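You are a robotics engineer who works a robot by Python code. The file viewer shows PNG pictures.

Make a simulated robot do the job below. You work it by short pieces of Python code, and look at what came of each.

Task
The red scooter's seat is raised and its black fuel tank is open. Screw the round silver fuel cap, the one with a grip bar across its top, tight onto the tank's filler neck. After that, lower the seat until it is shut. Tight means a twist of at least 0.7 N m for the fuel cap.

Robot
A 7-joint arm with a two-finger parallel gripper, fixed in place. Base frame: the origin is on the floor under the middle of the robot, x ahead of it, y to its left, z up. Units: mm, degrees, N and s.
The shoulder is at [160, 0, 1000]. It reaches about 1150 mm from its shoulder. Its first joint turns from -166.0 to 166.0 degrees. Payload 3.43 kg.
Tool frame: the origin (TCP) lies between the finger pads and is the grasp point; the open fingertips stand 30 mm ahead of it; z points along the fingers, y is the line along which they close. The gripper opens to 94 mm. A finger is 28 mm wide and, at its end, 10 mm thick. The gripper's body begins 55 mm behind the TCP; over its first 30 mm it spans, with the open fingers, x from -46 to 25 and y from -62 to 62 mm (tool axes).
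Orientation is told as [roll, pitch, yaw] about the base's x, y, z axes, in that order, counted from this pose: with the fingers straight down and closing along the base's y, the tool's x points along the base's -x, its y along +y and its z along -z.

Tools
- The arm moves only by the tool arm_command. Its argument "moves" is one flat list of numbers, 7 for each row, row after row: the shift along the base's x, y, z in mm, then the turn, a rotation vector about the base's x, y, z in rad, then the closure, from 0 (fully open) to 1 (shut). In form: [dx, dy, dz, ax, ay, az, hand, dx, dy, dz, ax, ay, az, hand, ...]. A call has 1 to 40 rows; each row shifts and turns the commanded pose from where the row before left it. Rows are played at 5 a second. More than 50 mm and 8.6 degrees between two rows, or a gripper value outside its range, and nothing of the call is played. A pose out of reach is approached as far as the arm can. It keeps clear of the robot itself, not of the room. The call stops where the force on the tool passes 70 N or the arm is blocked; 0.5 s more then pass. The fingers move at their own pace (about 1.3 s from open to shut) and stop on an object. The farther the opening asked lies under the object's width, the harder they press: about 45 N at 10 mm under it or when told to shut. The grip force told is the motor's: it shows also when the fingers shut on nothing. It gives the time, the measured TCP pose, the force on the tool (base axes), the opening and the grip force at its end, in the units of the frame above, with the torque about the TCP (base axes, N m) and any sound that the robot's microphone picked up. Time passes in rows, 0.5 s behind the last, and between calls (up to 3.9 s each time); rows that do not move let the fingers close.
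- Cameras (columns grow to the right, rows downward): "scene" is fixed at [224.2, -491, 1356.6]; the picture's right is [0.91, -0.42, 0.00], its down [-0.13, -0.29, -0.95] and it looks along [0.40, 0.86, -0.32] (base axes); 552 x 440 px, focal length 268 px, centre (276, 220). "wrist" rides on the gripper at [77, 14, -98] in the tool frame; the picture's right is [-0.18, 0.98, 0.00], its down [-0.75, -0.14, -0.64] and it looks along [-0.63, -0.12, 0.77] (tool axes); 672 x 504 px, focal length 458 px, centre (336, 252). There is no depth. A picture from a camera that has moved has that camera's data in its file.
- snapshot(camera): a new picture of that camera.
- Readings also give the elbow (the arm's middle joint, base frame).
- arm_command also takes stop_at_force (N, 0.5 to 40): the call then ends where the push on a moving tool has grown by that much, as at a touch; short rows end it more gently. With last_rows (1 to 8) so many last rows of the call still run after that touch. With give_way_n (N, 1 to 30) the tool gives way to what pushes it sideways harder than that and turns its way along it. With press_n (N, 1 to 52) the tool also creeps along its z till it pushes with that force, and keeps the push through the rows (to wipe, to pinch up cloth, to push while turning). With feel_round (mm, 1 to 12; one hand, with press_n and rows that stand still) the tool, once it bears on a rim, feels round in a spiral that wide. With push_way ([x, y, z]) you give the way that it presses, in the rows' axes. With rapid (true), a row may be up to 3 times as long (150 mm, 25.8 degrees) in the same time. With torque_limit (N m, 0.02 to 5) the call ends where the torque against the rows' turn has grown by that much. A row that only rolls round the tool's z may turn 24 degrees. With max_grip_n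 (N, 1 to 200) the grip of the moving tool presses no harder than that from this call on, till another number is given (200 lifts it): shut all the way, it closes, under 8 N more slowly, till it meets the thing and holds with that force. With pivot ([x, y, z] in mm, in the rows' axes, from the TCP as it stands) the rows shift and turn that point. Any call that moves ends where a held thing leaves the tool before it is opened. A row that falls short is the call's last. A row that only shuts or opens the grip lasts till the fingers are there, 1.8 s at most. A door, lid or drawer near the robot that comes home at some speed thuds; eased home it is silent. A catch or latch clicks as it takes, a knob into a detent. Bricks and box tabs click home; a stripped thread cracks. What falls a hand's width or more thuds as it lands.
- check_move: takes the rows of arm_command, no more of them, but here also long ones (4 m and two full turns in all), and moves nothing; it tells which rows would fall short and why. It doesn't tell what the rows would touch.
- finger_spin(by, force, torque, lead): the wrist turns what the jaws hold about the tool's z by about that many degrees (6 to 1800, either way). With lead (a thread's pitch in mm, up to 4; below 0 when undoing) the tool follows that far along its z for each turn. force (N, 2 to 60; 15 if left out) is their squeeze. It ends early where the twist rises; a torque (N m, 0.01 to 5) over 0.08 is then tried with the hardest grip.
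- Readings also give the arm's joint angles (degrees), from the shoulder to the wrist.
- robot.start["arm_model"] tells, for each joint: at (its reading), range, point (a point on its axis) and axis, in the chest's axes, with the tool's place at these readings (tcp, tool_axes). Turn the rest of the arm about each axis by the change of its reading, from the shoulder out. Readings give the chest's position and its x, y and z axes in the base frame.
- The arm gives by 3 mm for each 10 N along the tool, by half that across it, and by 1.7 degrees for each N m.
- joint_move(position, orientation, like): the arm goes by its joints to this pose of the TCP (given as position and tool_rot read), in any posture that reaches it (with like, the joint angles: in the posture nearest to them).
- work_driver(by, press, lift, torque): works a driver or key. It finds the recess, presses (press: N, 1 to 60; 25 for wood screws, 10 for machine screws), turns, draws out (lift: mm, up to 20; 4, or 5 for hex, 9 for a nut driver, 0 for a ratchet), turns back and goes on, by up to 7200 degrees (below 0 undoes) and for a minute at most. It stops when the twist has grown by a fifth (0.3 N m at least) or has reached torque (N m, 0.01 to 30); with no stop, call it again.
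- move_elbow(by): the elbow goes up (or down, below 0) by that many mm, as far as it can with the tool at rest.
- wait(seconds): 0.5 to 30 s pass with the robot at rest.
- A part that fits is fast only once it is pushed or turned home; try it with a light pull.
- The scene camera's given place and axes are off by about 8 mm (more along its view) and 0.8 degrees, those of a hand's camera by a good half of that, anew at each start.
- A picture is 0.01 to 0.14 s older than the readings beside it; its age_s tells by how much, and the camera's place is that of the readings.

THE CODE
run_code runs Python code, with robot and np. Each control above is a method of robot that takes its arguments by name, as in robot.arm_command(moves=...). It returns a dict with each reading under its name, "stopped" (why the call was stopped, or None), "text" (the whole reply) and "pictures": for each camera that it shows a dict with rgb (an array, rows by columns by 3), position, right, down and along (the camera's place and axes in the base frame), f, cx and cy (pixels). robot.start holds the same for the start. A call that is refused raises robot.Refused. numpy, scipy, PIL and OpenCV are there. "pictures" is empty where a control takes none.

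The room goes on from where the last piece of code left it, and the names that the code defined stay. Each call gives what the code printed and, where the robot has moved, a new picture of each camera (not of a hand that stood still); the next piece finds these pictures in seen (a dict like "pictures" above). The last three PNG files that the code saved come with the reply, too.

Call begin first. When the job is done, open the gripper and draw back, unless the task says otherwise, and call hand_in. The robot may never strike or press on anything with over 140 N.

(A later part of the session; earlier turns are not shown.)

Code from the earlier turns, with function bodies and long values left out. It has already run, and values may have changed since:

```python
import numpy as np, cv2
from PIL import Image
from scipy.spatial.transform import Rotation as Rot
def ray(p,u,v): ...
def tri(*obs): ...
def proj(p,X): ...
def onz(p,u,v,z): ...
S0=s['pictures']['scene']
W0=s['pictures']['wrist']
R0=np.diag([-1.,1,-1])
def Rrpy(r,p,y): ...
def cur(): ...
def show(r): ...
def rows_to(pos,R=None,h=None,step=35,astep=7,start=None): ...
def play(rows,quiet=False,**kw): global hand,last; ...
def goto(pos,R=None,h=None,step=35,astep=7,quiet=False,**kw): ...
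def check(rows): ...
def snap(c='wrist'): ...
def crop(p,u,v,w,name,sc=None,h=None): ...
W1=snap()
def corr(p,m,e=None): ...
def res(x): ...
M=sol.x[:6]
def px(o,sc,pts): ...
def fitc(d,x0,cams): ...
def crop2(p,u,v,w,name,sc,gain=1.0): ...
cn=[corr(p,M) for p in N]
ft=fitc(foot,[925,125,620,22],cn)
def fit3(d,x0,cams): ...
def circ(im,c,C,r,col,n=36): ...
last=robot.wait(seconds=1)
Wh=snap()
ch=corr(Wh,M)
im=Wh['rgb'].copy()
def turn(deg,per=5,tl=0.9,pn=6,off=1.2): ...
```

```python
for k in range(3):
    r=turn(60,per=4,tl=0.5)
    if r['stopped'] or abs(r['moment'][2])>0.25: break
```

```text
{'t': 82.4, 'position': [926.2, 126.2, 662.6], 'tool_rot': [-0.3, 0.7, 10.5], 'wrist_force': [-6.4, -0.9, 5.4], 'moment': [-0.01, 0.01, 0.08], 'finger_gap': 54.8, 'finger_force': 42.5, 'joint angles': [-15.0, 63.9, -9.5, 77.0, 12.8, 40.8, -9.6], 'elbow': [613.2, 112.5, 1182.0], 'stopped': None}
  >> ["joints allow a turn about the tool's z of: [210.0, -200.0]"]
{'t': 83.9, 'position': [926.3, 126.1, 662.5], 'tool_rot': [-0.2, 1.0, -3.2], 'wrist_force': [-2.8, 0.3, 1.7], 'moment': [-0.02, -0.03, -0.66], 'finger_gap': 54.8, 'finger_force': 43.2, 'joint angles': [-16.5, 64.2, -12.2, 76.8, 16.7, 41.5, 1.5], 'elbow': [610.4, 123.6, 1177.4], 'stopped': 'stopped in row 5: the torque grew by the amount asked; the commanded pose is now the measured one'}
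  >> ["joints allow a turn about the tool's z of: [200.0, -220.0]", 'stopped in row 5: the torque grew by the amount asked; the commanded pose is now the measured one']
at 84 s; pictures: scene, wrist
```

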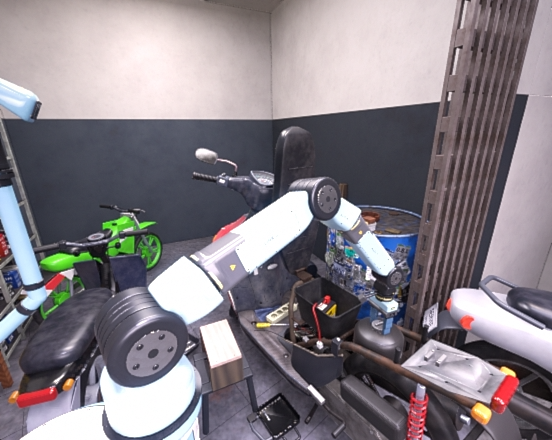

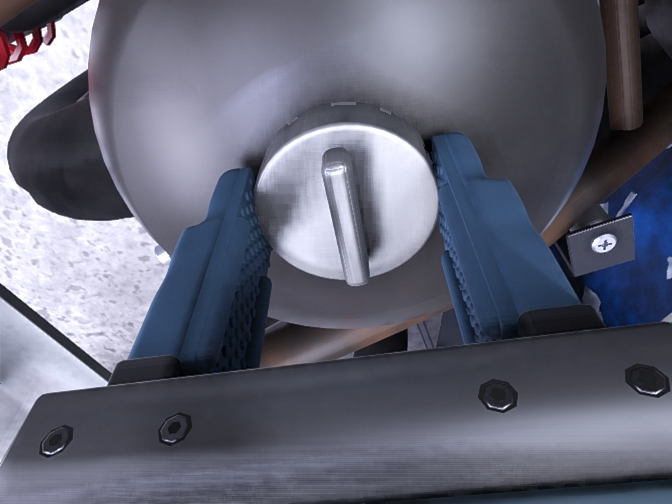

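```python
last=robot.wait(seconds=0.5);show(last)
for k in range(8):
    r=play([[0,0,0,0,0,-np.radians(0.5),1]]*2+[[0,0,0,0,0,0,1]]*2,quiet=True)
    print(r['position'],r['tool_rot'],r['wrist_force'],r['moment'],r['finger_gap'],r['stopped'],[l for l in r['text'].split('\n') if 'sound' in l or 'heard' in l])
    if r['moment'][2]>0.85: break
```

```text
{'t': 84.4, 'position': [926.3, 126.1, 662.5], 'tool_rot': [-0.2, 1.0, -3.2], 'wrist_force': [-3.2, 0.2, 0.2], 'moment': [0.03, -0.02, -0.64], 'finger_gap': 54.8, 'finger_force': 43.8, 'joint angles': [-16.5, 64.2, -12.2, 76.8, 16.7, 41.5, 1.5], 'elbow': [610.4, 123.6, 1177.4], 'stopped': None}
  >> ['mean force: [-2.86, -0.48, 0.83]']
[926.3, 126.1, 662.5] [-0.2, 1.0, -3.2] [1.5, -2.6, 0.7] [0.02, -0.07, -0.02] 54.8 None []
[926.3, 126.1, 662.5] [-0.1, 1.0, -3.3] [0.3, 2.7, 0.2] [-0.01, -0.05, 0.58] 54.8 None []
[926.3, 126.1, 662.4] [-0.2, 0.9, -3.8] [1.9, 1.5, 3.0] [0.01, 0.02, 0.75] 54.8 None []
[926.3, 126.1, 662.4] [-0.1, 0.9, -4.6] [-1.1, 2.9, 3.4] [-0.08, 0.0, 0.77] 54.8 None []
[926.3, 126.1, 662.4] [-0.2, 0.9, -5.4] [-2.0, -1.7, 4.5] [0.01, -0.02, 0.81] 54.8 None []
[926.3, 126.1, 662.4] [-0.2, 0.9, -6.7] [-1.2, 0.2, 3.3] [-0.04, -0.03, 0.91] 54.8 None []
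at 90 s; pictures: scene, wrist
```

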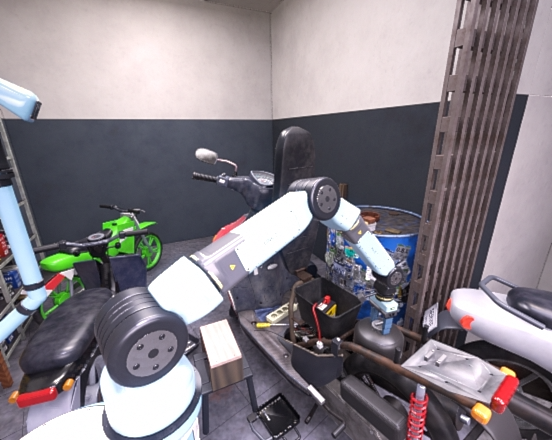

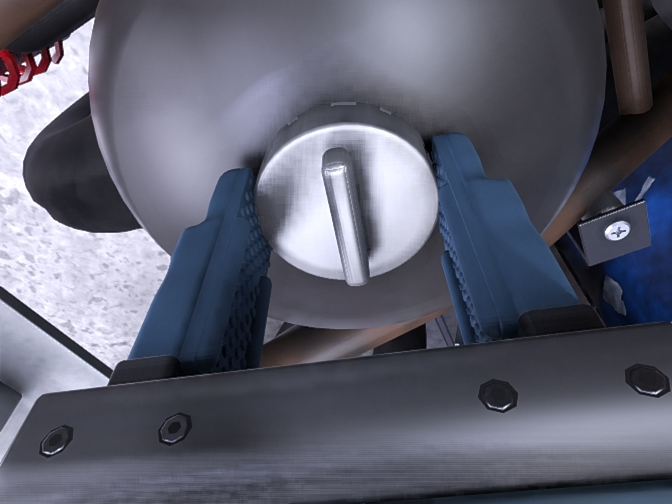

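```python
for k in range(3):
    r=play([[0,0,0,0,0,-np.radians(0.5),1]]*2+[[0,0,0,0,0,0,1]]*2,quiet=True)
    print(r['position'],r['tool_rot'],r['wrist_force'],r['moment'],r['finger_gap'],r['stopped'],r['text'].split('\n')[-3:])
    if r['moment'][2]>0.99: break
# ease the twist, then a light pull
r=play([[0,0,0,0,0,np.radians(0.5),1]]*2+[[0,0,0,0,0,0,1]]*2)
r=play([[0,0,1,0,0,0,1]]*4+[[0,0,0,0,0,0,1]]*3)
r=play([[0,0,-1,0,0,0,1]]*3+[[0,0,0,0,0,0,1]]*3)
```

```text
[926.3, 126.0, 662.4] [-0.1, 1.0, -7.4] [-2.3, -0.9, 3.8] [0.01, 0.0, 0.94] 54.8 None ["joints allow a turn about the tool's z of: [190.0, -220.0]", 'chest position: [160.7, -0.7, 998.6]', 'chest axes: [[1.0, 0.0, -0.0006], [0.0, 1.0, 0.0], [0.0006, 0.0, 1.0]]']
[926.3, 126.0, 662.4] [-0.2, 1.0, -8.3] [-1.5, -1.6, 2.7] [0.05, -0.01, 0.93] 54.8 None ["joints allow a turn about the tool's z of: [190.0, -220.0]", 'chest position: [160.9, -0.7, 998.6]', 'chest axes: [[1.0, 0.0, -0.0007], [0.0, 1.0, 0.0], [0.0007, 0.0, 1.0]]']
[926.3, 126.0, 662.4] [-0.2, 0.9, -9.3] [-2.2, 0.0, 0.6] [0.07, 0.04, 1.0] 54.8 None ["joints allow a turn about the tool's z of: [190.0, -230.0]", 'chest position: [160.8, -0.7, 998.6]', 'chest axes: [[1.0, 0.0, -0.0007], [0.0, 1.0, 0.0], [0.0007, 0.0, 1.0]]']
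{'t': 93.3, 'position': [926.3, 126.0, 662.4], 'tool_rot': [-0.2, 0.9, -9.3], 'wrist_force': [-2.8, -1.1, 1.7], 'moment': [0.01, -0.01, 0.61], 'finger_gap': 54.6, 'finger_force': 42.1, 'joint angles': [-17.1, 64.4, -13.3, 76.8, 18.4, 41.8, 6.4], 'elbow': [609.7, 127.2, 1180.4], 'stopped': None}
  >> ['mean force: [-2.5, -0.71, 0.76]', "joints allow a turn about the tool's z of: [190.0, -220.0]"]
{'t': 94.8, 'position': [926.3, 126.0, 662.4], 'tool_rot': [-0.3, 1.0, -9.3], 'wrist_force': [-2.1, 0.0, -9.9], 'moment': [0.01, -0.03, 0.56], 'finger_gap': 54.7, 'finger_force': 43.2, 'joint angles': [-17.1, 64.3, -13.3, 76.8, 18.4, 41.8, 6.5], 'elbow': [607.8, 127.7, 1178.3], 'stopped': None}
  >> ['mean force: [-2.56, -0.71, -9.69]', "joints allow a turn about the tool's z of: [190.0, -220.0]"]
{'t': 96.1, 'position': [926.4, 126.0, 662.4], 'tool_rot': [-0.3, 1.0, -9.3], 'wrist_force': [-4.3, -0.4, -3.6], 'moment': [0.06, 0.04, 0.55], 'finger_gap': 54.5, 'finger_force': 43.0, 'joint angles': [-17.1, 64.4, -13.3, 76.8, 18.4, 41.9, 6.5], 'elbow': [610.9, 127.6, 1177.1], 'stopped': None}
  >> ['mean force: [-4.13, -0.45, -3.32]', "joints allow a turn about the tool's z of: [190.0, -220.0]"]
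at 96 s; pictures: scene, wrist
```

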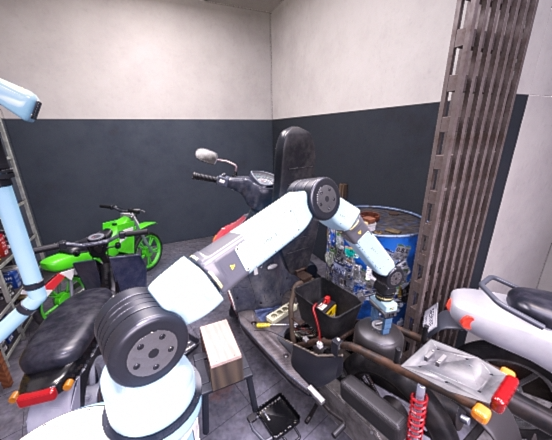

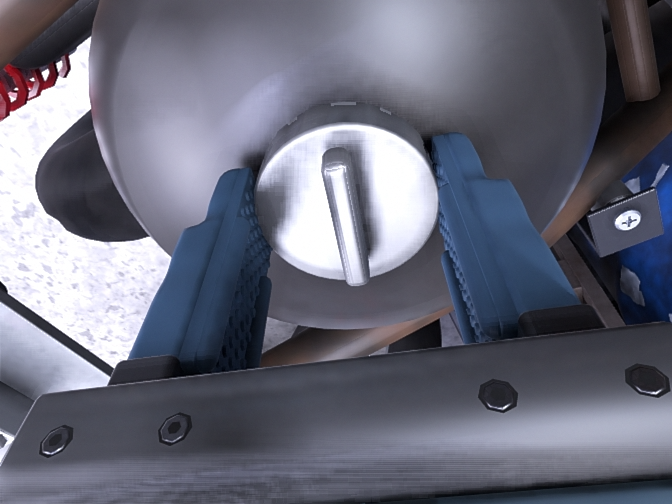

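```python
r=play([[0,0,-0.5,0,0,np.radians(0.4),1]]*2+[[0,0,0,0,0,0,1]]*2)
r=play([[0,0,0,0,0,0,0.1]]*3)
r=play([[0,0,10,0,0,0,0.1]]*2+[[0,0,20,0,0,0,0]]*2)
r=goto([860,120,730],Rrpy(0,-10,0),step=20)
robot.wait(seconds=0.5)
K1=snap()
```

```text
{'t': 97.1, 'position': [926.3, 126.0, 662.4], 'tool_rot': [-0.3, 0.9, -9.3], 'wrist_force': [-5.4, -0.5, -0.7], 'moment': [-0.01, 0.04, 0.03], 'finger_gap': 54.5, 'finger_force': 43.2, 'joint angles': [-17.1, 64.4, -13.3, 76.8, 18.3, 41.8, 6.5], 'elbow': [610.9, 127.6, 1177.1], 'stopped': None}
  >> ['mean force: [-4.24, -0.04, -1.56]', "joints allow a turn about the tool's z of: [190.0, -220.0]"]
{'t': 98.6, 'position': [928.1, 125.3, 661.7], 'tool_rot': [-0.3, 1.0, -9.3], 'wrist_force': [0.7, 0.4, 0.4], 'moment': [0.05, -0.01, -0.01], 'finger_gap': 84.5, 'finger_force': 0.1, 'joint angles': [-17.1, 64.5, -13.3, 76.6, 18.3, 41.9, 6.5], 'elbow': [609.1, 128.5, 1177.2], 'stopped': None}
  >> ['mean force: [-0.66, 0.01, -0.19]', "joints allow a turn about the tool's z of: [190.0, -220.0]"]
{'t': 99.9, 'position': [928.1, 126.0, 724.4], 'tool_rot': [-0.3, 1.0, -9.3], 'wrist_force': [0.2, 0.3, -0.8], 'moment': [0.0, 0.01, 0.02], 'finger_gap': 93.6, 'finger_force': 0.1, 'joint angles': [-17.6, 59.3, -14.0, 78.6, 17.3, 45.1, 7.0], 'elbow': [595.0, 124.7, 1217.7], 'stopped': None}
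  >> ["joints allow a turn about the tool's z of: [190.0, -220.0]"]
{'t': 101.0, 'position': [859.5, 120.1, 729.1], 'tool_rot': [0.1, -10.2, -0.1], 'wrist_force': [0.2, -0.4, 0.2], 'moment': [0.01, 0.0, 0.01], 'finger_gap': 93.6, 'finger_force': 0.0, 'joint angles': [-17.6, 50.2, -10.3, 99.2, 15.9, 21.6, -2.5], 'elbow': [552.4, 115.1, 1285.4], 'stopped': None}
  >> ["joints allow a turn about the tool's z of: [210.0, -230.0]"]
at 102 s; pictures: scene, wrist
```

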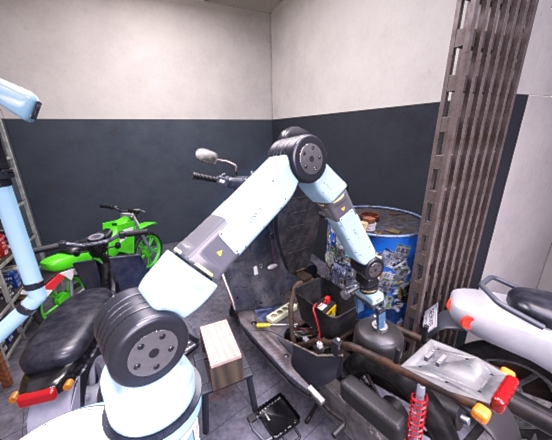

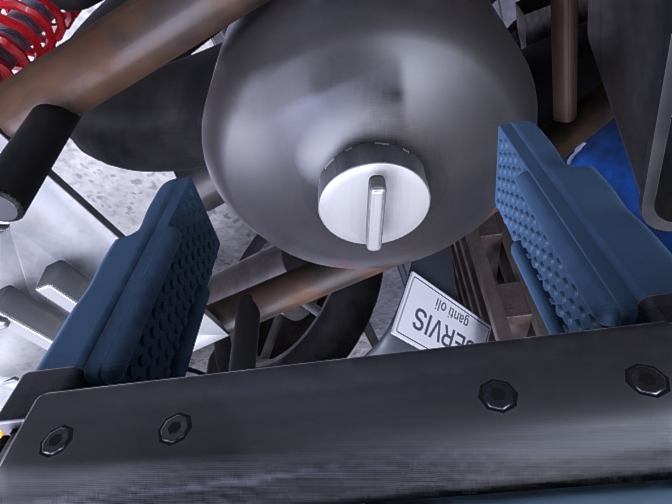

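```python
ck=corr(K1,M);im=K1['rgb'].copy()
circ(im,ck,[927,125.6,645.8],27.8,(255,0,0))
crop({'rgb':im},375,195,160,'c1.png',6)
def Rlook(yaw,tilt): return Rot.from_euler('z',yaw,degrees=True).as_matrix()@Rot.from_euler('y',-tilt,degrees=True).as_matrix()@R0
a=(np.array([850,100,900.]),Rlook(45,10)); b=(np.array([900,50,1000.]),Rlook(90,40))
rw=rows_to(*a)+rows_to(*b,start=a)
check(rw)
r=play(rw);robot.wait(seconds=0.5)
T=[snap()]
```

```text
c1.png origin 295 115 scale 6
every row is in reach
{'t': 105.1, 'position': [898.7, 50.6, 1001.0], 'tool_rot': [-0.2, -39.9, 90.2], 'wrist_force': [0.6, -0.2, 0.5], 'moment': [0.0, 0.03, 0.01], 'finger_gap': 93.6, 'finger_force': 0.0, 'joint angles': [29.2, 44.1, 37.4, 83.7, 17.3, 60.1, -99.3], 'elbow': [493.6, -157.3, 1330.3], 'stopped': None}
  >> ["joints allow a turn about the tool's z of: [300.0, -120.0]"]
at 106 s; pictures: scene, wrist, c1.png
```

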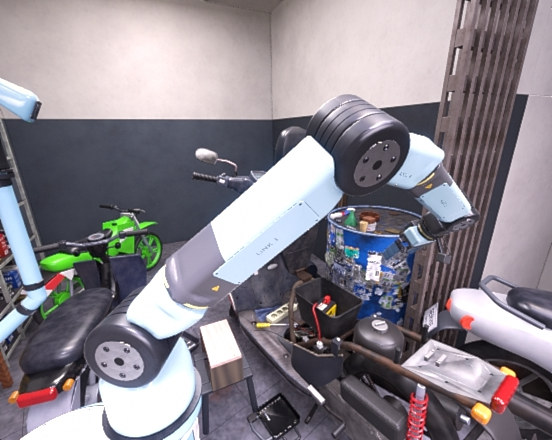

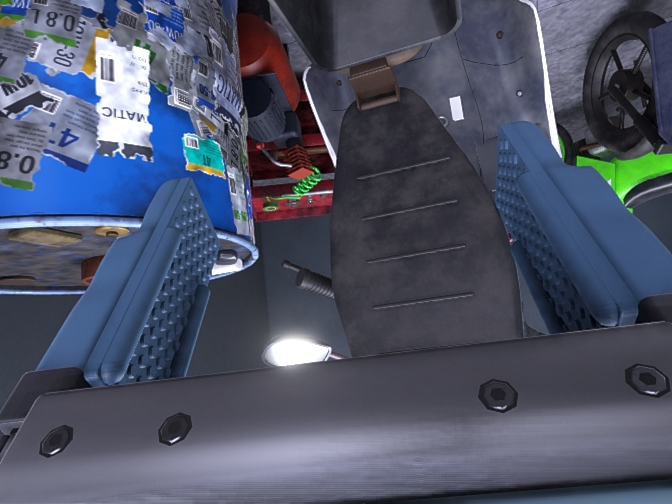

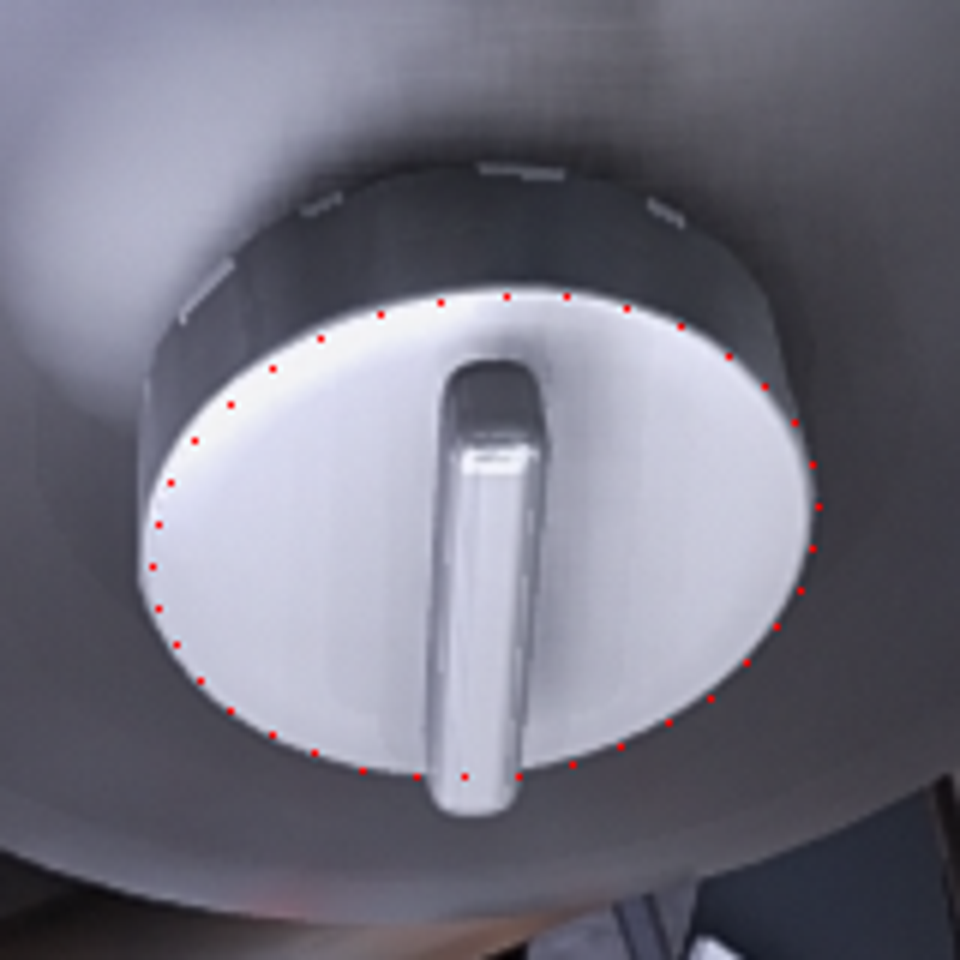

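```python
rw=rows_to([860,120,1330],Rlook(90,40))
check(rw)
r=play(rw);robot.wait(seconds=0.5)
T.append(snap())
a=(np.array([520,350,1300.]),Rlook(30,35)); b=(np.array([400,650,1200.]),Rlook(0,35))
rw=rows_to(*a)+rows_to(*b,start=a)
check(rw)
r=play(rw);robot.wait(seconds=0.5)
T.append(snap())
Image.fromarray(T[1]['rgb']).resize((1344,1008),Image.LANCZOS).save('c1.png')
```

```text
every row is in reach
{'t': 108.0, 'position': [859.3, 119.2, 1329.9], 'tool_rot': [0.3, -39.9, 89.6], 'wrist_force': [0.0, 0.0, -0.4], 'moment': [-0.03, -0.01, -0.02], 'finger_gap': 93.6, 'finger_force': 0.1, 'joint angles': [23.4, 30.3, 40.6, 61.2, 19.8, 86.4, -77.9], 'elbow': [429.7, -84.2, 1414.7], 'stopped': None}
  >> ["joints allow a turn about the tool's z of: [260.0, -130.0]"]
every row is in reach
{'t': 115.0, 'position': [399.4, 648.5, 1198.9], 'tool_rot': [0.2, -35.3, 0.1], 'wrist_force': [-0.3, -0.4, 0.7], 'moment': [-0.03, 0.0, -0.04], 'finger_gap': 93.6, 'finger_force': 0.1, 'joint angles': [-53.8, 24.8, 36.5, 84.5, -50.9, 78.9, 99.7], 'elbow': [278.3, 206.0, 1438.1], 'stopped': None}
  >> ["joints allow a turn about the tool's z of: [80.0, -280.0]"]
at 115 s; pictures: scene, wrist, c1.png
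```

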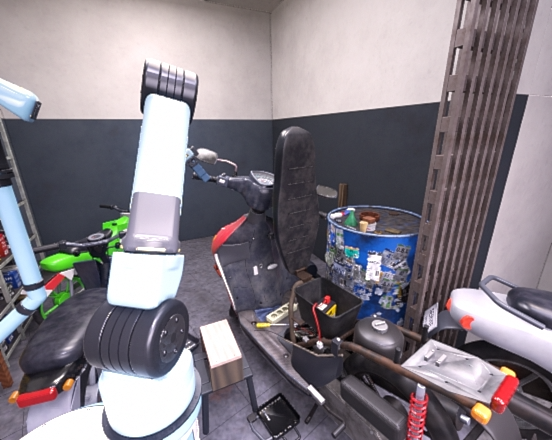

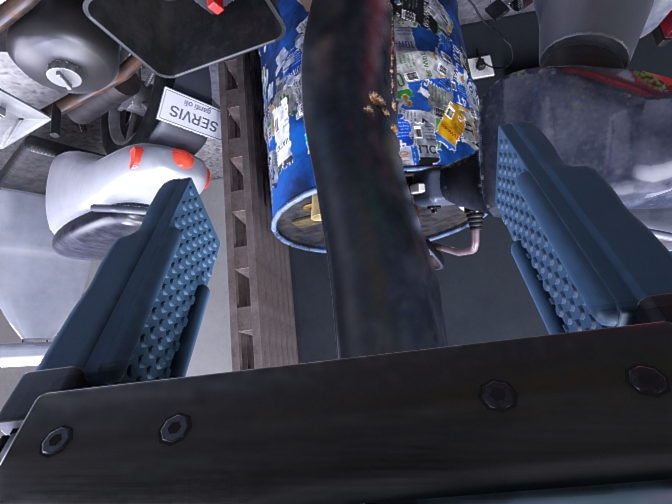

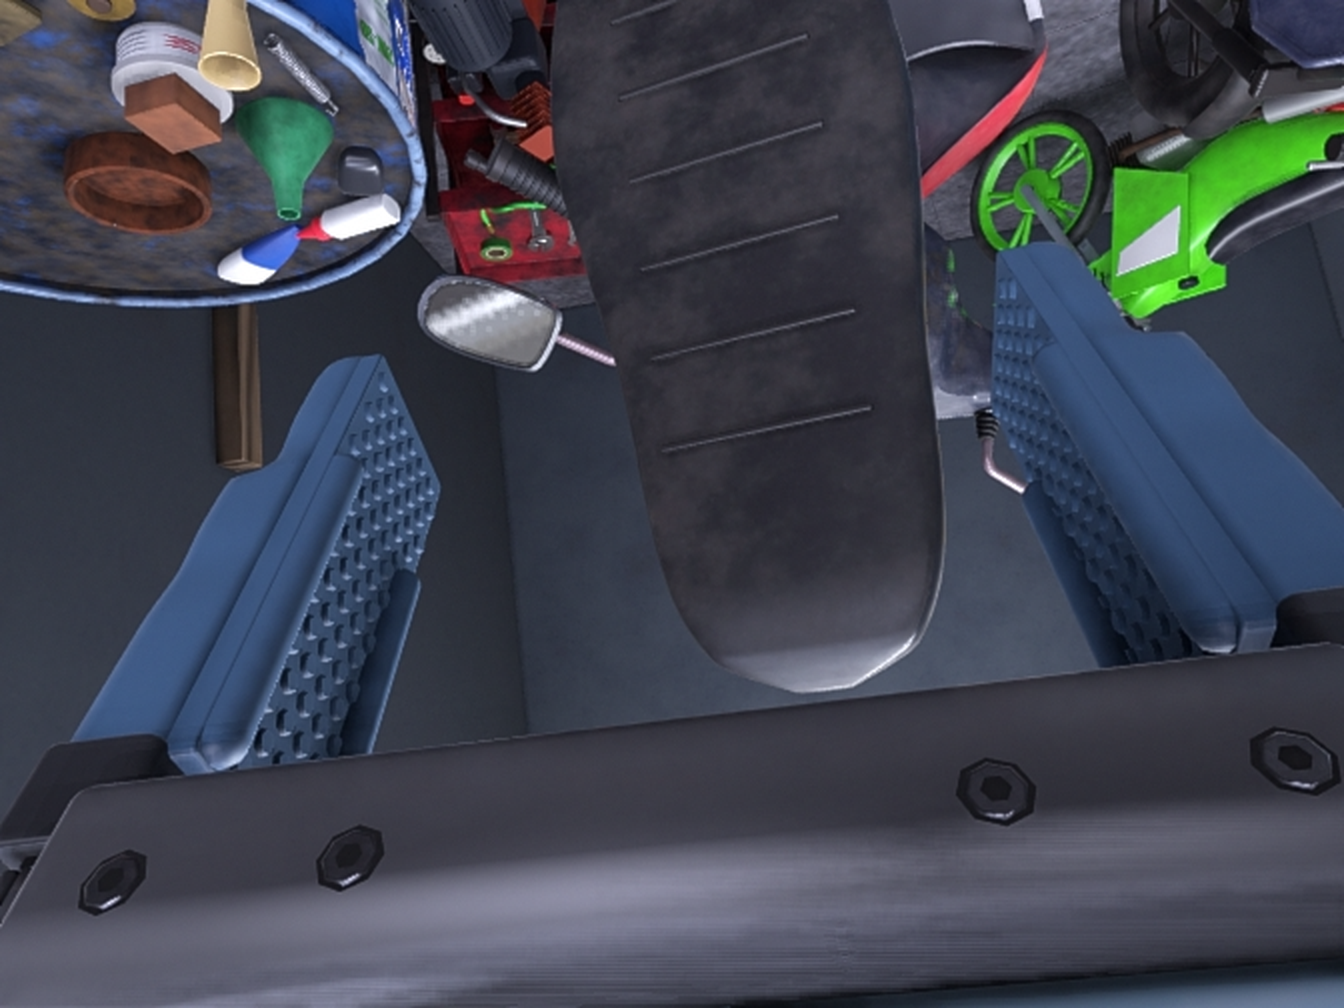

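```python
ct=[corr(p,M) for p in T]
for a_,b_ in [((358,177),(612,22)),((362,218),(619,99)),((456,201),(807,36)),((367,262),(631,181)),((466,247),(822,124)),((374,308),(642,269)),((473,294),(838,216))]:
    print(tri((ct[0],*a_),(ct[1],b_[0]/2,b_[1]/2)))
crop2(T[0],375,85,120,'c1.png',8,1.6)
crop2(W0,552,90,100,'c2.png',8,1.6)
Image.fromarray(np.clip(T[2]['rgb']*1.7,0,255).astype(np.uint8)).resize((1344,1008),Image.LANCZOS).save('c3.png')
```

```text
(array([933.8, 774. , 717.6]), [6.9, 6.9])
(array([936.8, 777.1, 799.3]), [7.0, 7.0])
(array([760.7, 737. , 804.3]), [2.9, 2.9])
(array([937.3, 781.6, 884.2]), [5.5, 5.5])
(array([758.5, 742.4, 888.6]), [4.8, 4.8])
(array([937.1, 787.4, 971.5]), [6.7, 6.7])
(array([757.7, 756.7, 970.5]), [4.0, 4.0])
c1.png 315 25 8
c2.png 502 40 8
at 115 s; pictures: c1.png, c2.png, c3.png
```

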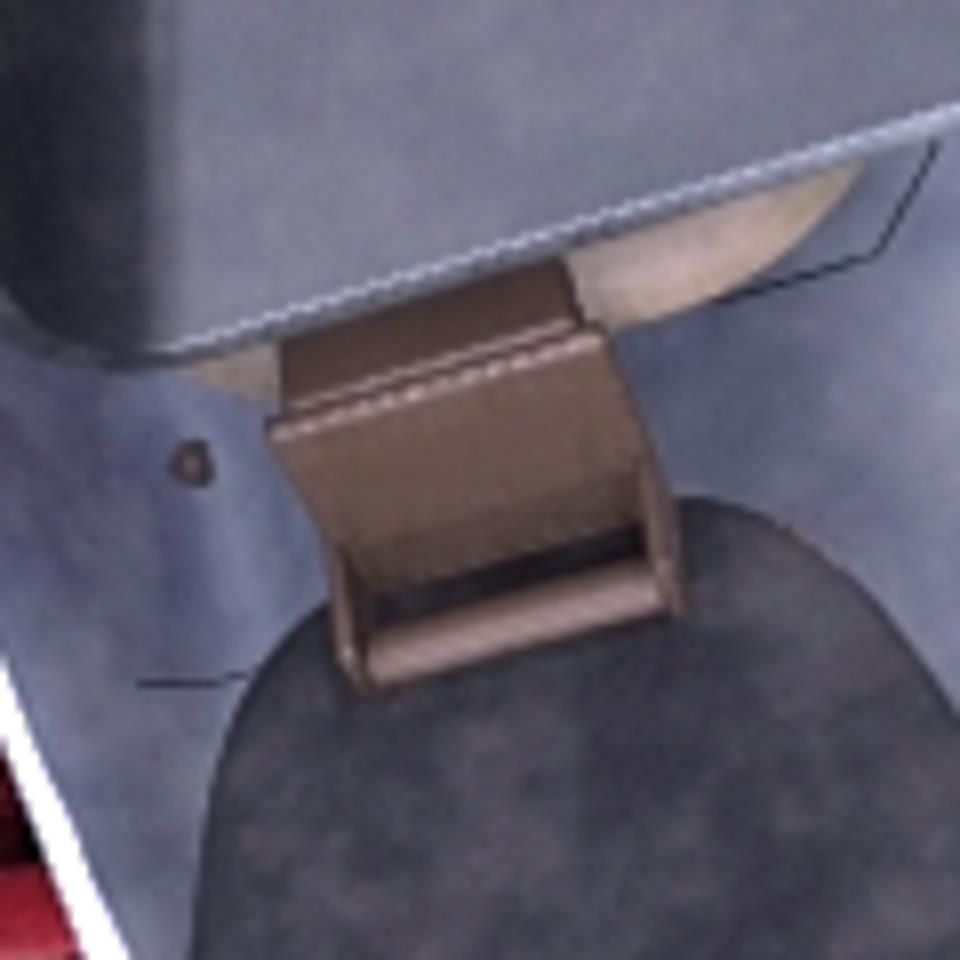

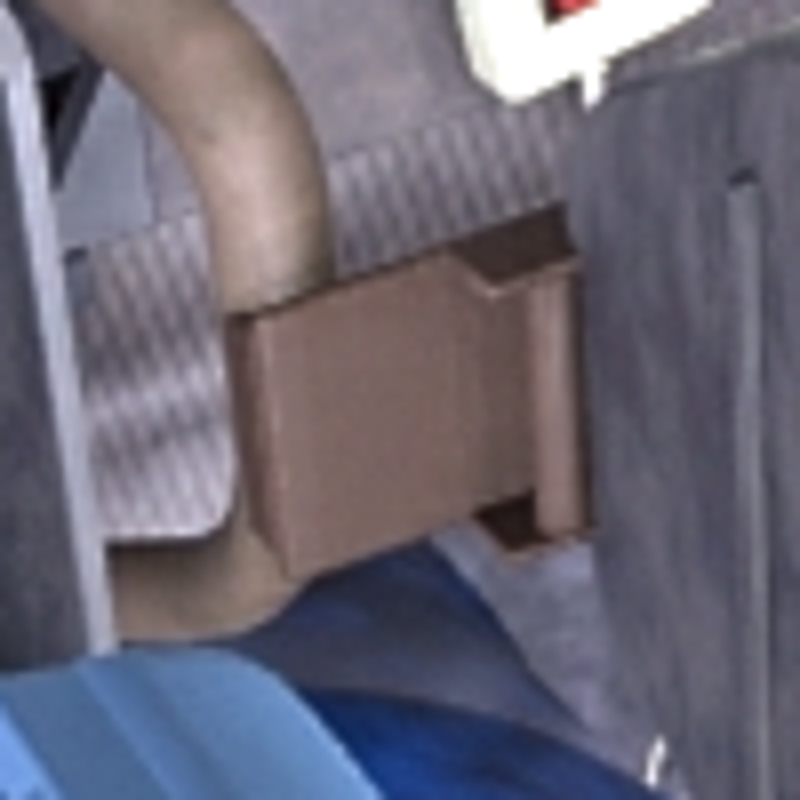

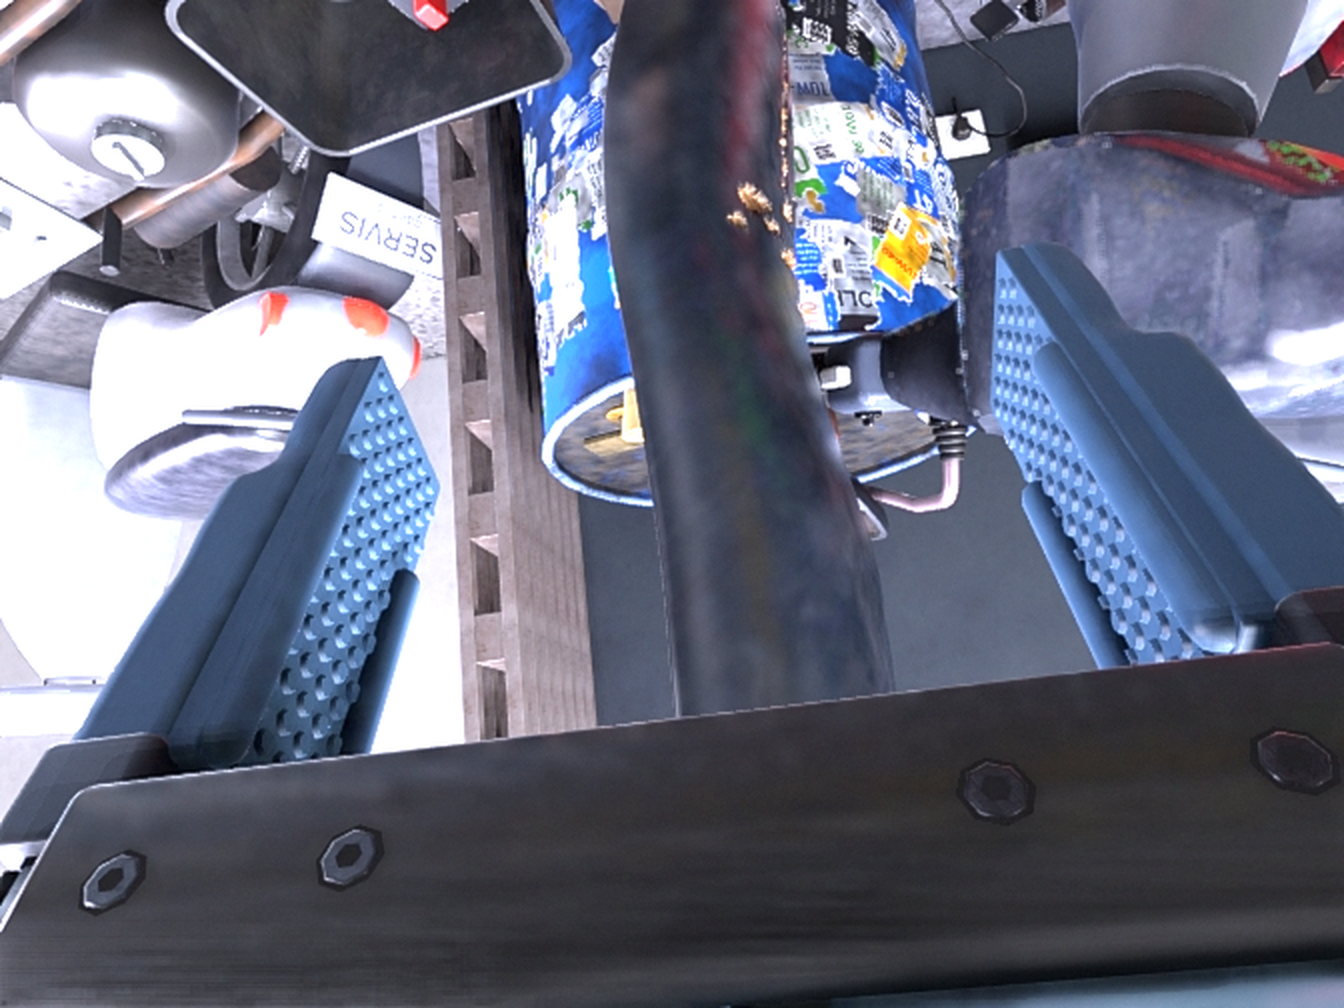

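```python
for a_,b_ in [((362,218),(612,22)),((367,262),(619,99)),((466,247),(807,36)),((374,308),(631,181)),((473,294),(822,124))]:
    print(tri((ct[0],*a_),(ct[1],b_[0]/2,b_[1]/2)))
c0=corr(W0,M)
print('pin near', tri((ct[0],315+660/8,25+585/8),(c0,502+552/8,40+282/8)))
print('pin far', tri((ct[0],315+365/8,25+662/8),(c0,502+560/8,40+535/8)))
print('plate near', tri((ct[0],315+603/8,25+335/8),(c0,502+258/8,40+318/8)))
print('plate far', tri((ct[0],315+272/8,25+435/8),(c0,502+290/8,40+577/8)))
print('rib1 near', tri((ct[0],450,158),(c0,502+742/8,40+182/8)))
```

```text
(array([922.8, 627.8, 838. ]), [0.4, 0.4])
(array([924.1, 622.7, 909.7]), [0.7, 0.7])
(array([779.4, 590.3, 913.5]), [0.9, 0.9])
(array([922.7, 620.8, 980.9]), [0.7, 0.7])
(array([779.6, 596. , 980.6]), [0.2, 0.2])
pin near (array([840.2, 625.7, 648.6]), [1.7, 1.7])
pin far (array([901.7, 635.9, 648.2]), [1.3, 1.3])
plate near (array([846.8, 570.6, 624.8]), [1.0, 1.0])
plate far (array([912.3, 583.7, 624.7]), [1.1, 1.1])
rib1 near (array([777. , 604.8, 772. ]), [0.6, 0.6])
at 115 s; pictures: none, as the robot has not moved
```

```python
print('right mirror',tri((ct[0],298,352),(ct[1],245,162),(S0,326.5,191.5)))
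print('left mirror ray',[ (ray(S0,206,155)[0]+ray(S0,206,155)[1]*d).round() for d in (1200,1400,1600)])
for pos,yaw,tilt in [([440,550,1400],10,35),([440,520,930],10,25)]:
    rw=rows_to(pos,Rlook(yaw,tilt))
    c=check(rw)
    if 'every row' not in c['text']: break
    r=play(rw);robot.wait(seconds=0.5)
    T.append(snap())
Image.fromarray(np.clip(T[3]['rgb']*1.3,0,255).astype(np.uint8)).resize((1344,1008),Image.LANCZOS).save('c1.png')
Image.fromarray(np.clip(T[4]['rgb']*1.3,0,255).astype(np.uint8)).resize((1344,1008),Image.LANCZOS).save('c2.png')
```

```text
right mirror (array([1065.3,  689.4, 1039.4]), [8.2, 3.9, 6.7])
left mirror ray [array([ 443.,  685., 1258.]), array([ 479.,  881., 1241.]), array([ 516., 1077., 1225.])]
every row is in reach
{'t': 117.3, 'position': [440.1, 552.9, 1398.1], 'tool_rot': [-0.2, -35.1, 10.1], 'wrist_force': [0.1, 0.5, -0.3], 'moment': [-0.01, -0.01, 0.04], 'finger_gap': 93.6, 'finger_force': 0.1, 'joint angles': [-42.7, 10.9, 37.7, 75.7, -39.5, 83.0, 69.6], 'elbow': [234.1, 105.8, 1483.6], 'stopped': None}
  >> ["joints allow a turn about the tool's z of: [100.0, -250.0]"]
every row is in reach
{'t': 121.0, 'position': [439.9, 520.4, 930.6], 'tool_rot': [0.0, -25.0, 9.8], 'wrist_force': [-0.8, 0.2, -0.1], 'moment': [0.0, 0.01, 0.0], 'finger_gap': 93.6, 'finger_force': 0.0, 'joint angles': [-44.6, 26.0, 29.8, 118.9, -59.0, 41.1, 107.8], 'elbow': [325.9, 194.2, 1429.4], 'stopped': None}
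  >> ["joints allow a turn about the tool's z of: [70.0, -290.0]"]
at 121 s; pictures: scene, wrist, c1.png, c2.png
```

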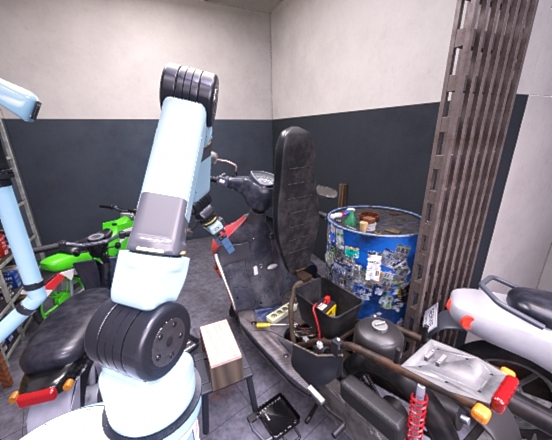

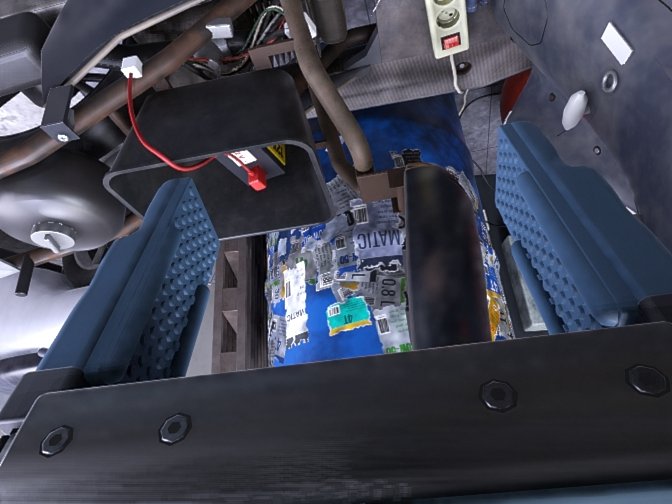

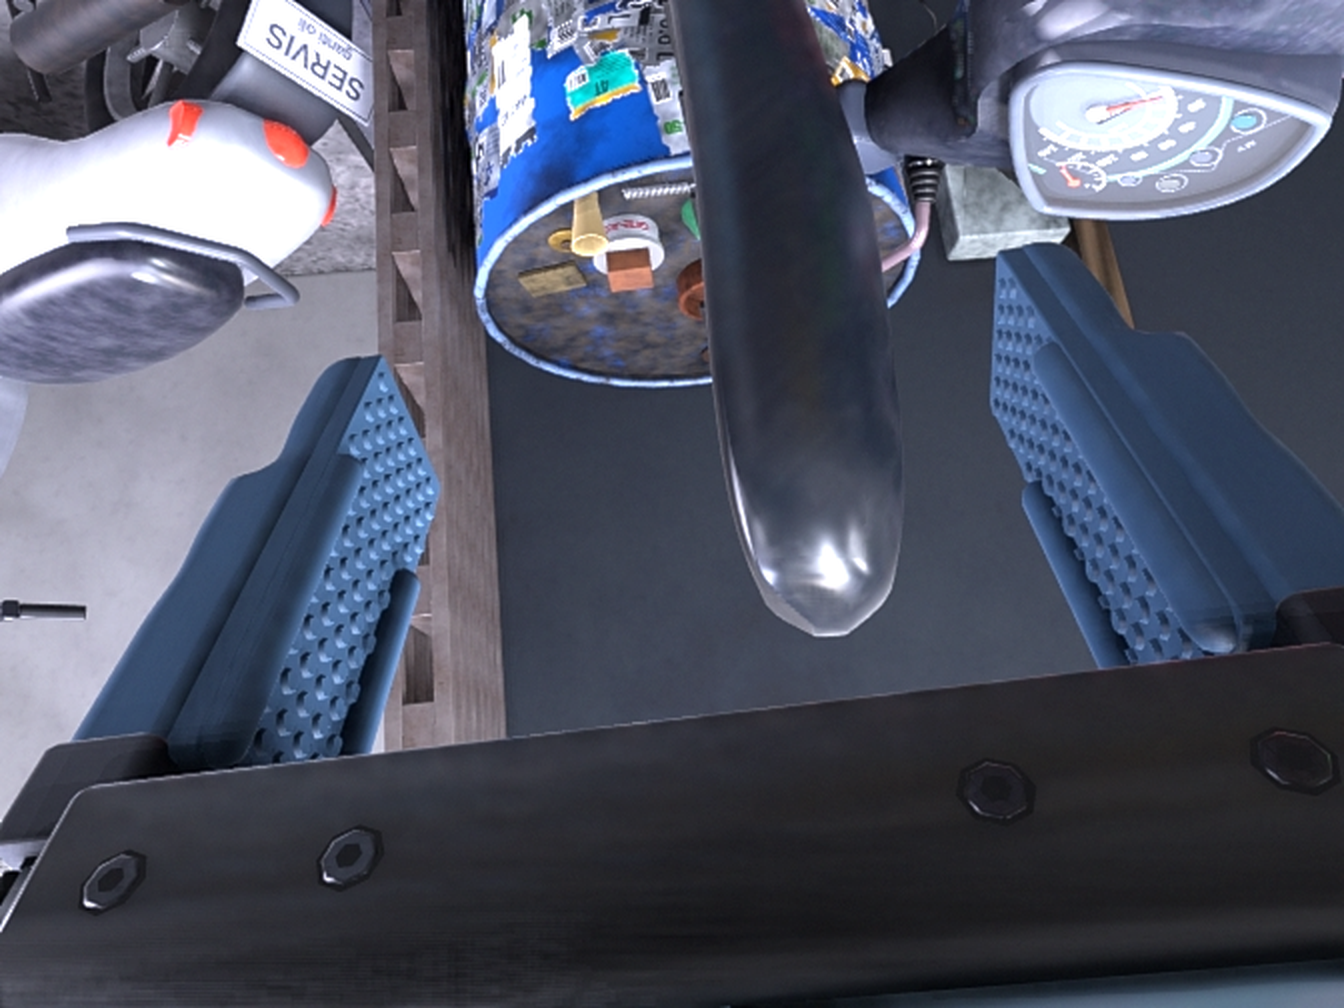

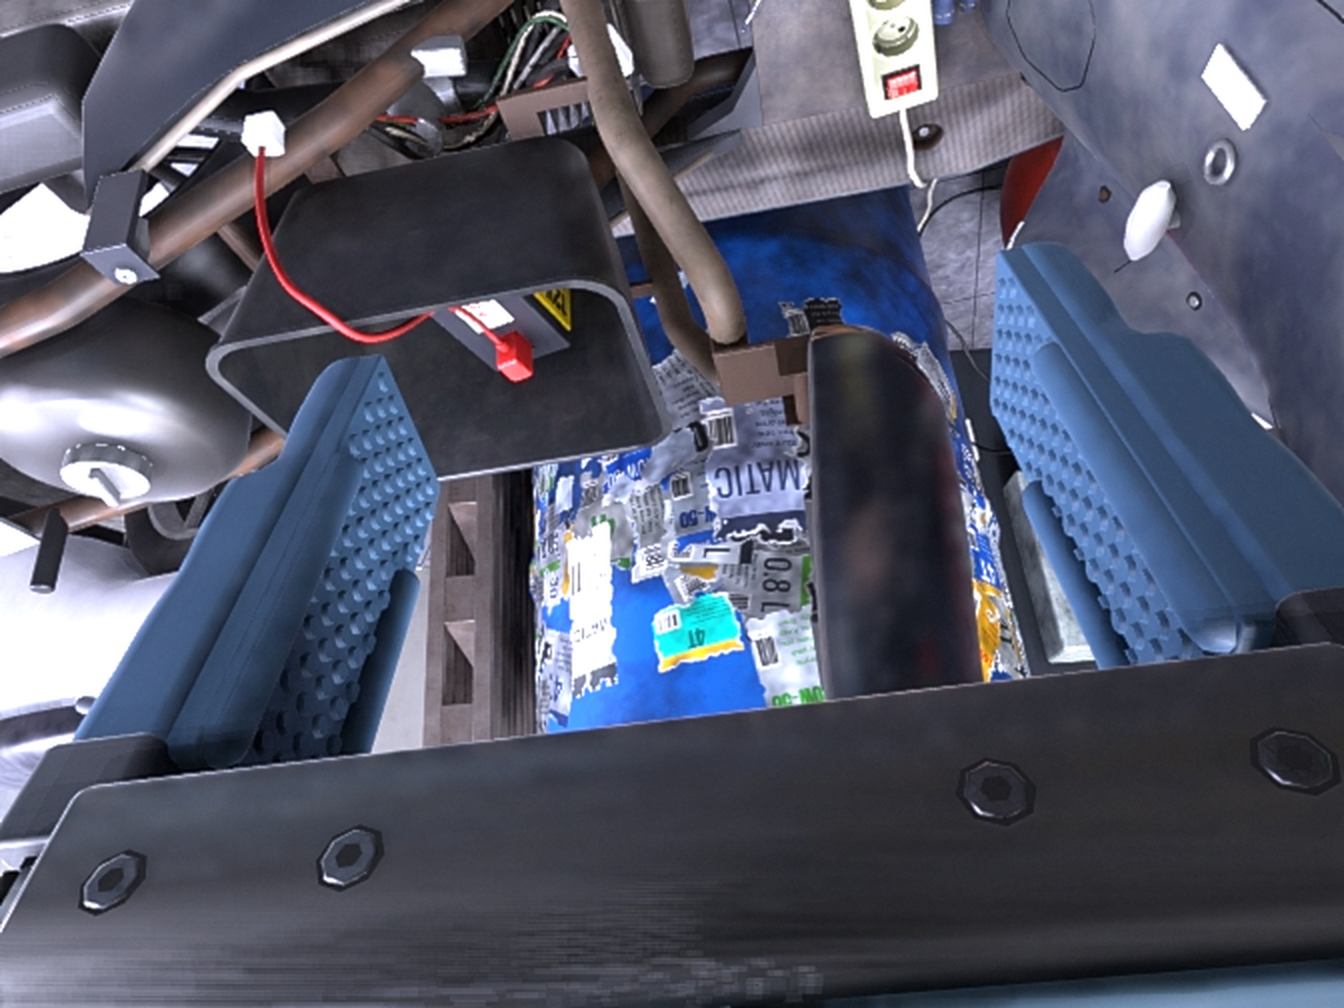

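```python
ct=[corr(p,M) for p in T];c1=corr(W1,M)
sl=tri((c0,329.5,78.5),(c1,83,50),(cn[3],116,54),(ct[4],62.5,137.5));sr=tri((c0,368.5,177.5),(cn[0],495,165),(cn[2],276,272))
pl=tri((cn[0],119,83),(cn[1],14,142));pr=tri((cn[0],258,286),(cn[2],58,40),(ct[4],21,293))
print(sl,sr,pl,pr,sep='\n')
for A,B in((sl,sr),(pl,pr)):
    d=B[0]-A[0];print((A[0]+B[0])/2,np.degrees(np.arctan2(d[1],d[0])),d)
print('plate near',tri((ct[0],315+603/8,25+335/8),(c0,502+258/8,40+318/8),(ct[4],357.5,175)))
print('plate far',tri((ct[0],315+272/8,25+435/8),(c0,502+290/8,40+577/8),(ct[4],362,202)))
print('latch posts',tri((cn[0],86,210),(c0,208,194)),tri((cn[0],126,190),(c0,222,185)))
crop2(T[4],390,190,100,'c1.png',9,1.8)
```

```text
(array([792.2, 194.9, 571.8]), [0.4, 2.9, 3.5, 0.8])
(array([1025.2,  239.4,  574.5]), [0.4, 0.6, 0.7])
(array([861.4, -13.7, 681.4]), [0.5, 0.5])
(array([1040.4,   17.8,  678.8]), [0.8, 1.2, 1.9])
[908.7  217.15 573.15] 10.812544650677962 [233.   44.5   2.7]
[950.9    2.05 680.1 ] 9.980587398980251 [179.   31.5  -2.6]
plate near (array([846.8, 572.5, 622.2]), [1.2, 2.0, 1.4])
plate far (array([912.1, 583.1, 624.6]), [0.8, 1.5, 0.9])
latch posts (array([950.7, -94.8, 663.5]), [1.2, 1.2]) (array([946.4, -65.9, 646.4]), [2.8, 2.8])
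c1.png 340 140 9
at 121 s; pictures: c1.png
```

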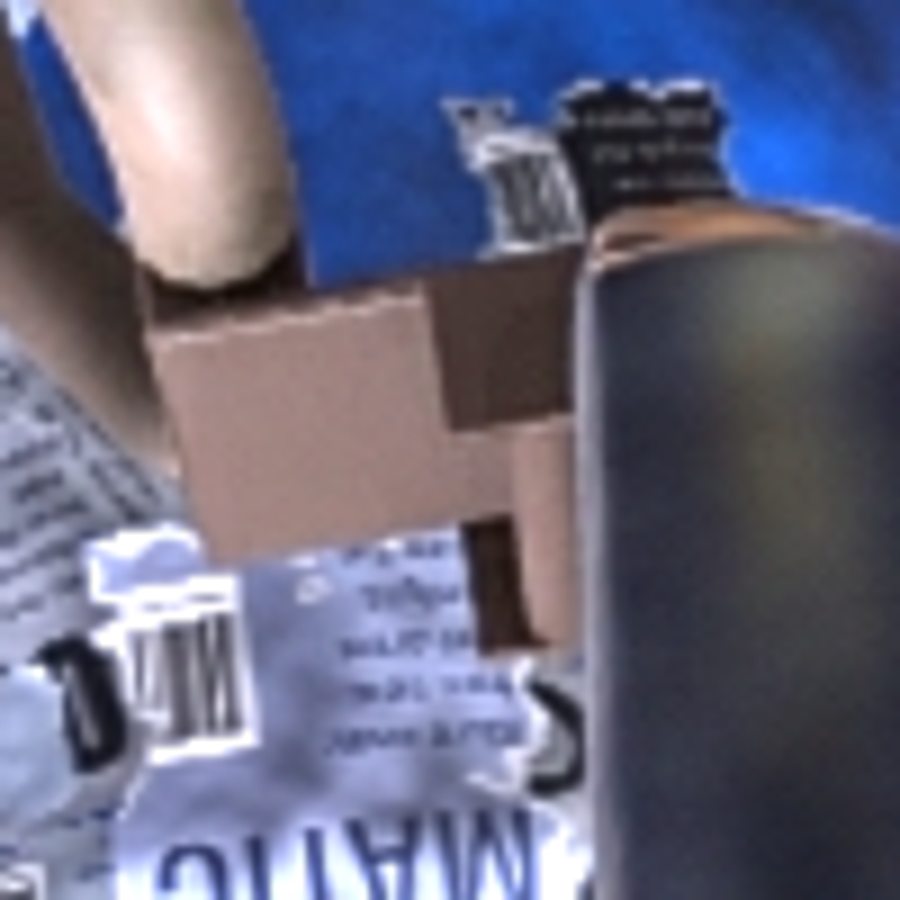

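```python
th=np.radians(10.2);A=np.array([np.cos(th),np.sin(th),0]);B=np.array([-np.sin(th),np.cos(th),0]);Z=np.array([0,0,1.])
H=np.array([847,627,648.]);F=np.array([A,B,Z])
def toH(X): return F@(np.array(X)-H)
def onpl(c,u,v,n,X0):
    o,d=ray(c,u,v);return o+d*((X0-o)@n)/(d@n)
for X in [(922.8,627.8,838),(924.1,622.7,909.7),(779.4,590.3,913.5),(922.7,620.8,980.9),(779.6,596,980.6),(777,604.8,772),pl[0],pr[0],(927,125.6,656),(950.7,-94.8,663.5)]: print(toH(X).round())
for i in (2,3,4): print('cam',i,toH(ct[i]['position']).round())
print('T3 top side')
for u,v in [(805,0),(835,85),(865,200),(888,310),(903,470),(897,570),(880,612),(848,634),(815,636)]:
    print([toH(onpl(ct[3],u/2,v/2,A,H+A*a0)).round() for a0 in (0,-50)])
print('T3 underside')
for u,v in [(670,0),(692,160),(712,380),(730,490),(755,585),(780,620)]:
    print([toH(onpl(ct[3],u/2,v/2,A,H+A*a0)).round() for a0 in (-100,0,100)])
print('T1 outline')
for u,v in [(552,100),(575,250),(615,365),(650,510),(680,610),(720,665),(795,692),(850,688),(915,645),(943,560),(935,400),(918,180),(890,0)]:
    print(toH(onpl(ct[1],u/2,v/2,B,H+B*-15)).round())
```

```text
[ 75. -13. 190.]
[ 75. -18. 262.]
[-73. -24. 266.]
[ 73. -20. 333.]
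[-72. -19. 333.]
[-73.  -9. 124.]
[ -99. -633.   33.]
[  82. -634.   31.]
[ -10. -508.    8.]
[ -26. -729.   16.]
cam 2 [-554.  134.  585.]
cam 3 [-535.    9.  786.]
cam 4 [-533.  -21.  339.]
T3 top side
[array([ -0.,  73., 287.]), array([-50.,  67., 334.])]
[array([ -0.,  82., 361.]), array([-50.,  76., 400.])]
[array([ -0.,  88., 451.]), array([-50.,  80., 483.])]
[array([ -0.,  89., 531.]), array([-50.,  82., 555.])]
[array([  0.,  81., 635.]), array([-50.,  74., 649.])]
[array([ -0.,  67., 694.]), array([-50.,  62., 702.])]
[array([ -0.,  53., 716.]), array([-50.,  49., 723.])]
[array([ -0.,  34., 726.]), array([-50.,  31., 732.])]
[array([ -0.,  15., 725.]), array([-50.,  14., 731.])]
T3 underside
[array([-100.,  -15.,  361.]), array([ -0., -20., 263.]), array([100., -26., 165.])]
[array([-100.,  -14.,  470.]), array([ -0., -20., 397.]), array([100., -25., 325.])]
[array([-100.,  -19.,  601.]), array([ -0., -25., 558.]), array([100., -31., 516.])]
[array([-100.,  -17.,  660.]), array([ -0., -23., 631.]), array([100., -29., 602.])]
[array([-100.,  -11.,  709.]), array([ -0., -15., 691.]), array([100., -20., 674.])]
[array([-100.,   -1.,  727.]), array([ -0.,  -4., 714.]), array([100.,  -6., 700.])]
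T1 outline
[132. -15. 241.]
[127. -15. 373.]
[106. -15. 471.]
[ 93. -15. 584.]
[ 80. -15. 657.]
[ 56. -15. 698.]
[  8. -15. 721.]
[-28. -15. 723.]
[-73. -15. 701.]
[-99. -15. 651.]
[-112.  -15.  546.]
[-128.  -15.  392.]
[-133.  -15.  252.]
at 121 s; pictures: none, as the robot has not moved
```

```python
print('left stem base',tri((S0,236,173),(ct[1],493,213)),'bend',tri((S0,235.5,165),(ct[1],494,236)))
for nm,o in [('plate FL',((cn[0],113,60),(c0,223,143))),('plate FR',((cn[0],249,261),(c0,265,215),(ct[2],51,119.5))),('post base L',((cn[0],150,55),(cn[1],68,88)))]:
    X,e=tri(*o);print(nm,toH(X).round(),e)
def seatpose(theta,a,b,rad,flip=False):
    Rr=Rot.from_rotvec(A*np.radians(theta)).as_matrix()
    Rt=np.array([-Z,B,A]).T if not flip else np.array([Z,-B,A]).T
    return H+Rr@(A*a+B*b+Z*rad), Rr@Rt
for flip in (False,True):
    st=cur();rw=[]
    for P in [seatpose(0,-220,25,675,flip),seatpose(0,-60,25,675,flip)]+[seatpose(t,-60,25,675,flip) for t in range(5,86,5)]:
        rw+=rows_to(*P,start=st,step=400,astep=60);st=P
    print(flip,len(rw));check(rw)
```

```text
left stem base (array([ 636.9,  914.6, 1140.7]), [2.1, 2.1]) bend (array([ 640.4,  929.2, 1182.9]), [3.5, 3.5])
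plate FL [-106. -654.  -15.] [0.3, 0.3]
plate FR [  84. -652.  -14.] [3.4, 2.8, 0.7]
post base L [-102. -628.  -13.] [2.0, 2.0]
False 20
would fall short: row 13, 14, 15, 16, 17, 18, 19, 20 (row 13: joint 5 at its end (1 is at the shoulder); short by 39.0 mm and 3.0 degrees; another posture of the arm reaches the last pose)
True 21
every row is in reach
at 121 s; pictures: scene, wrist
```

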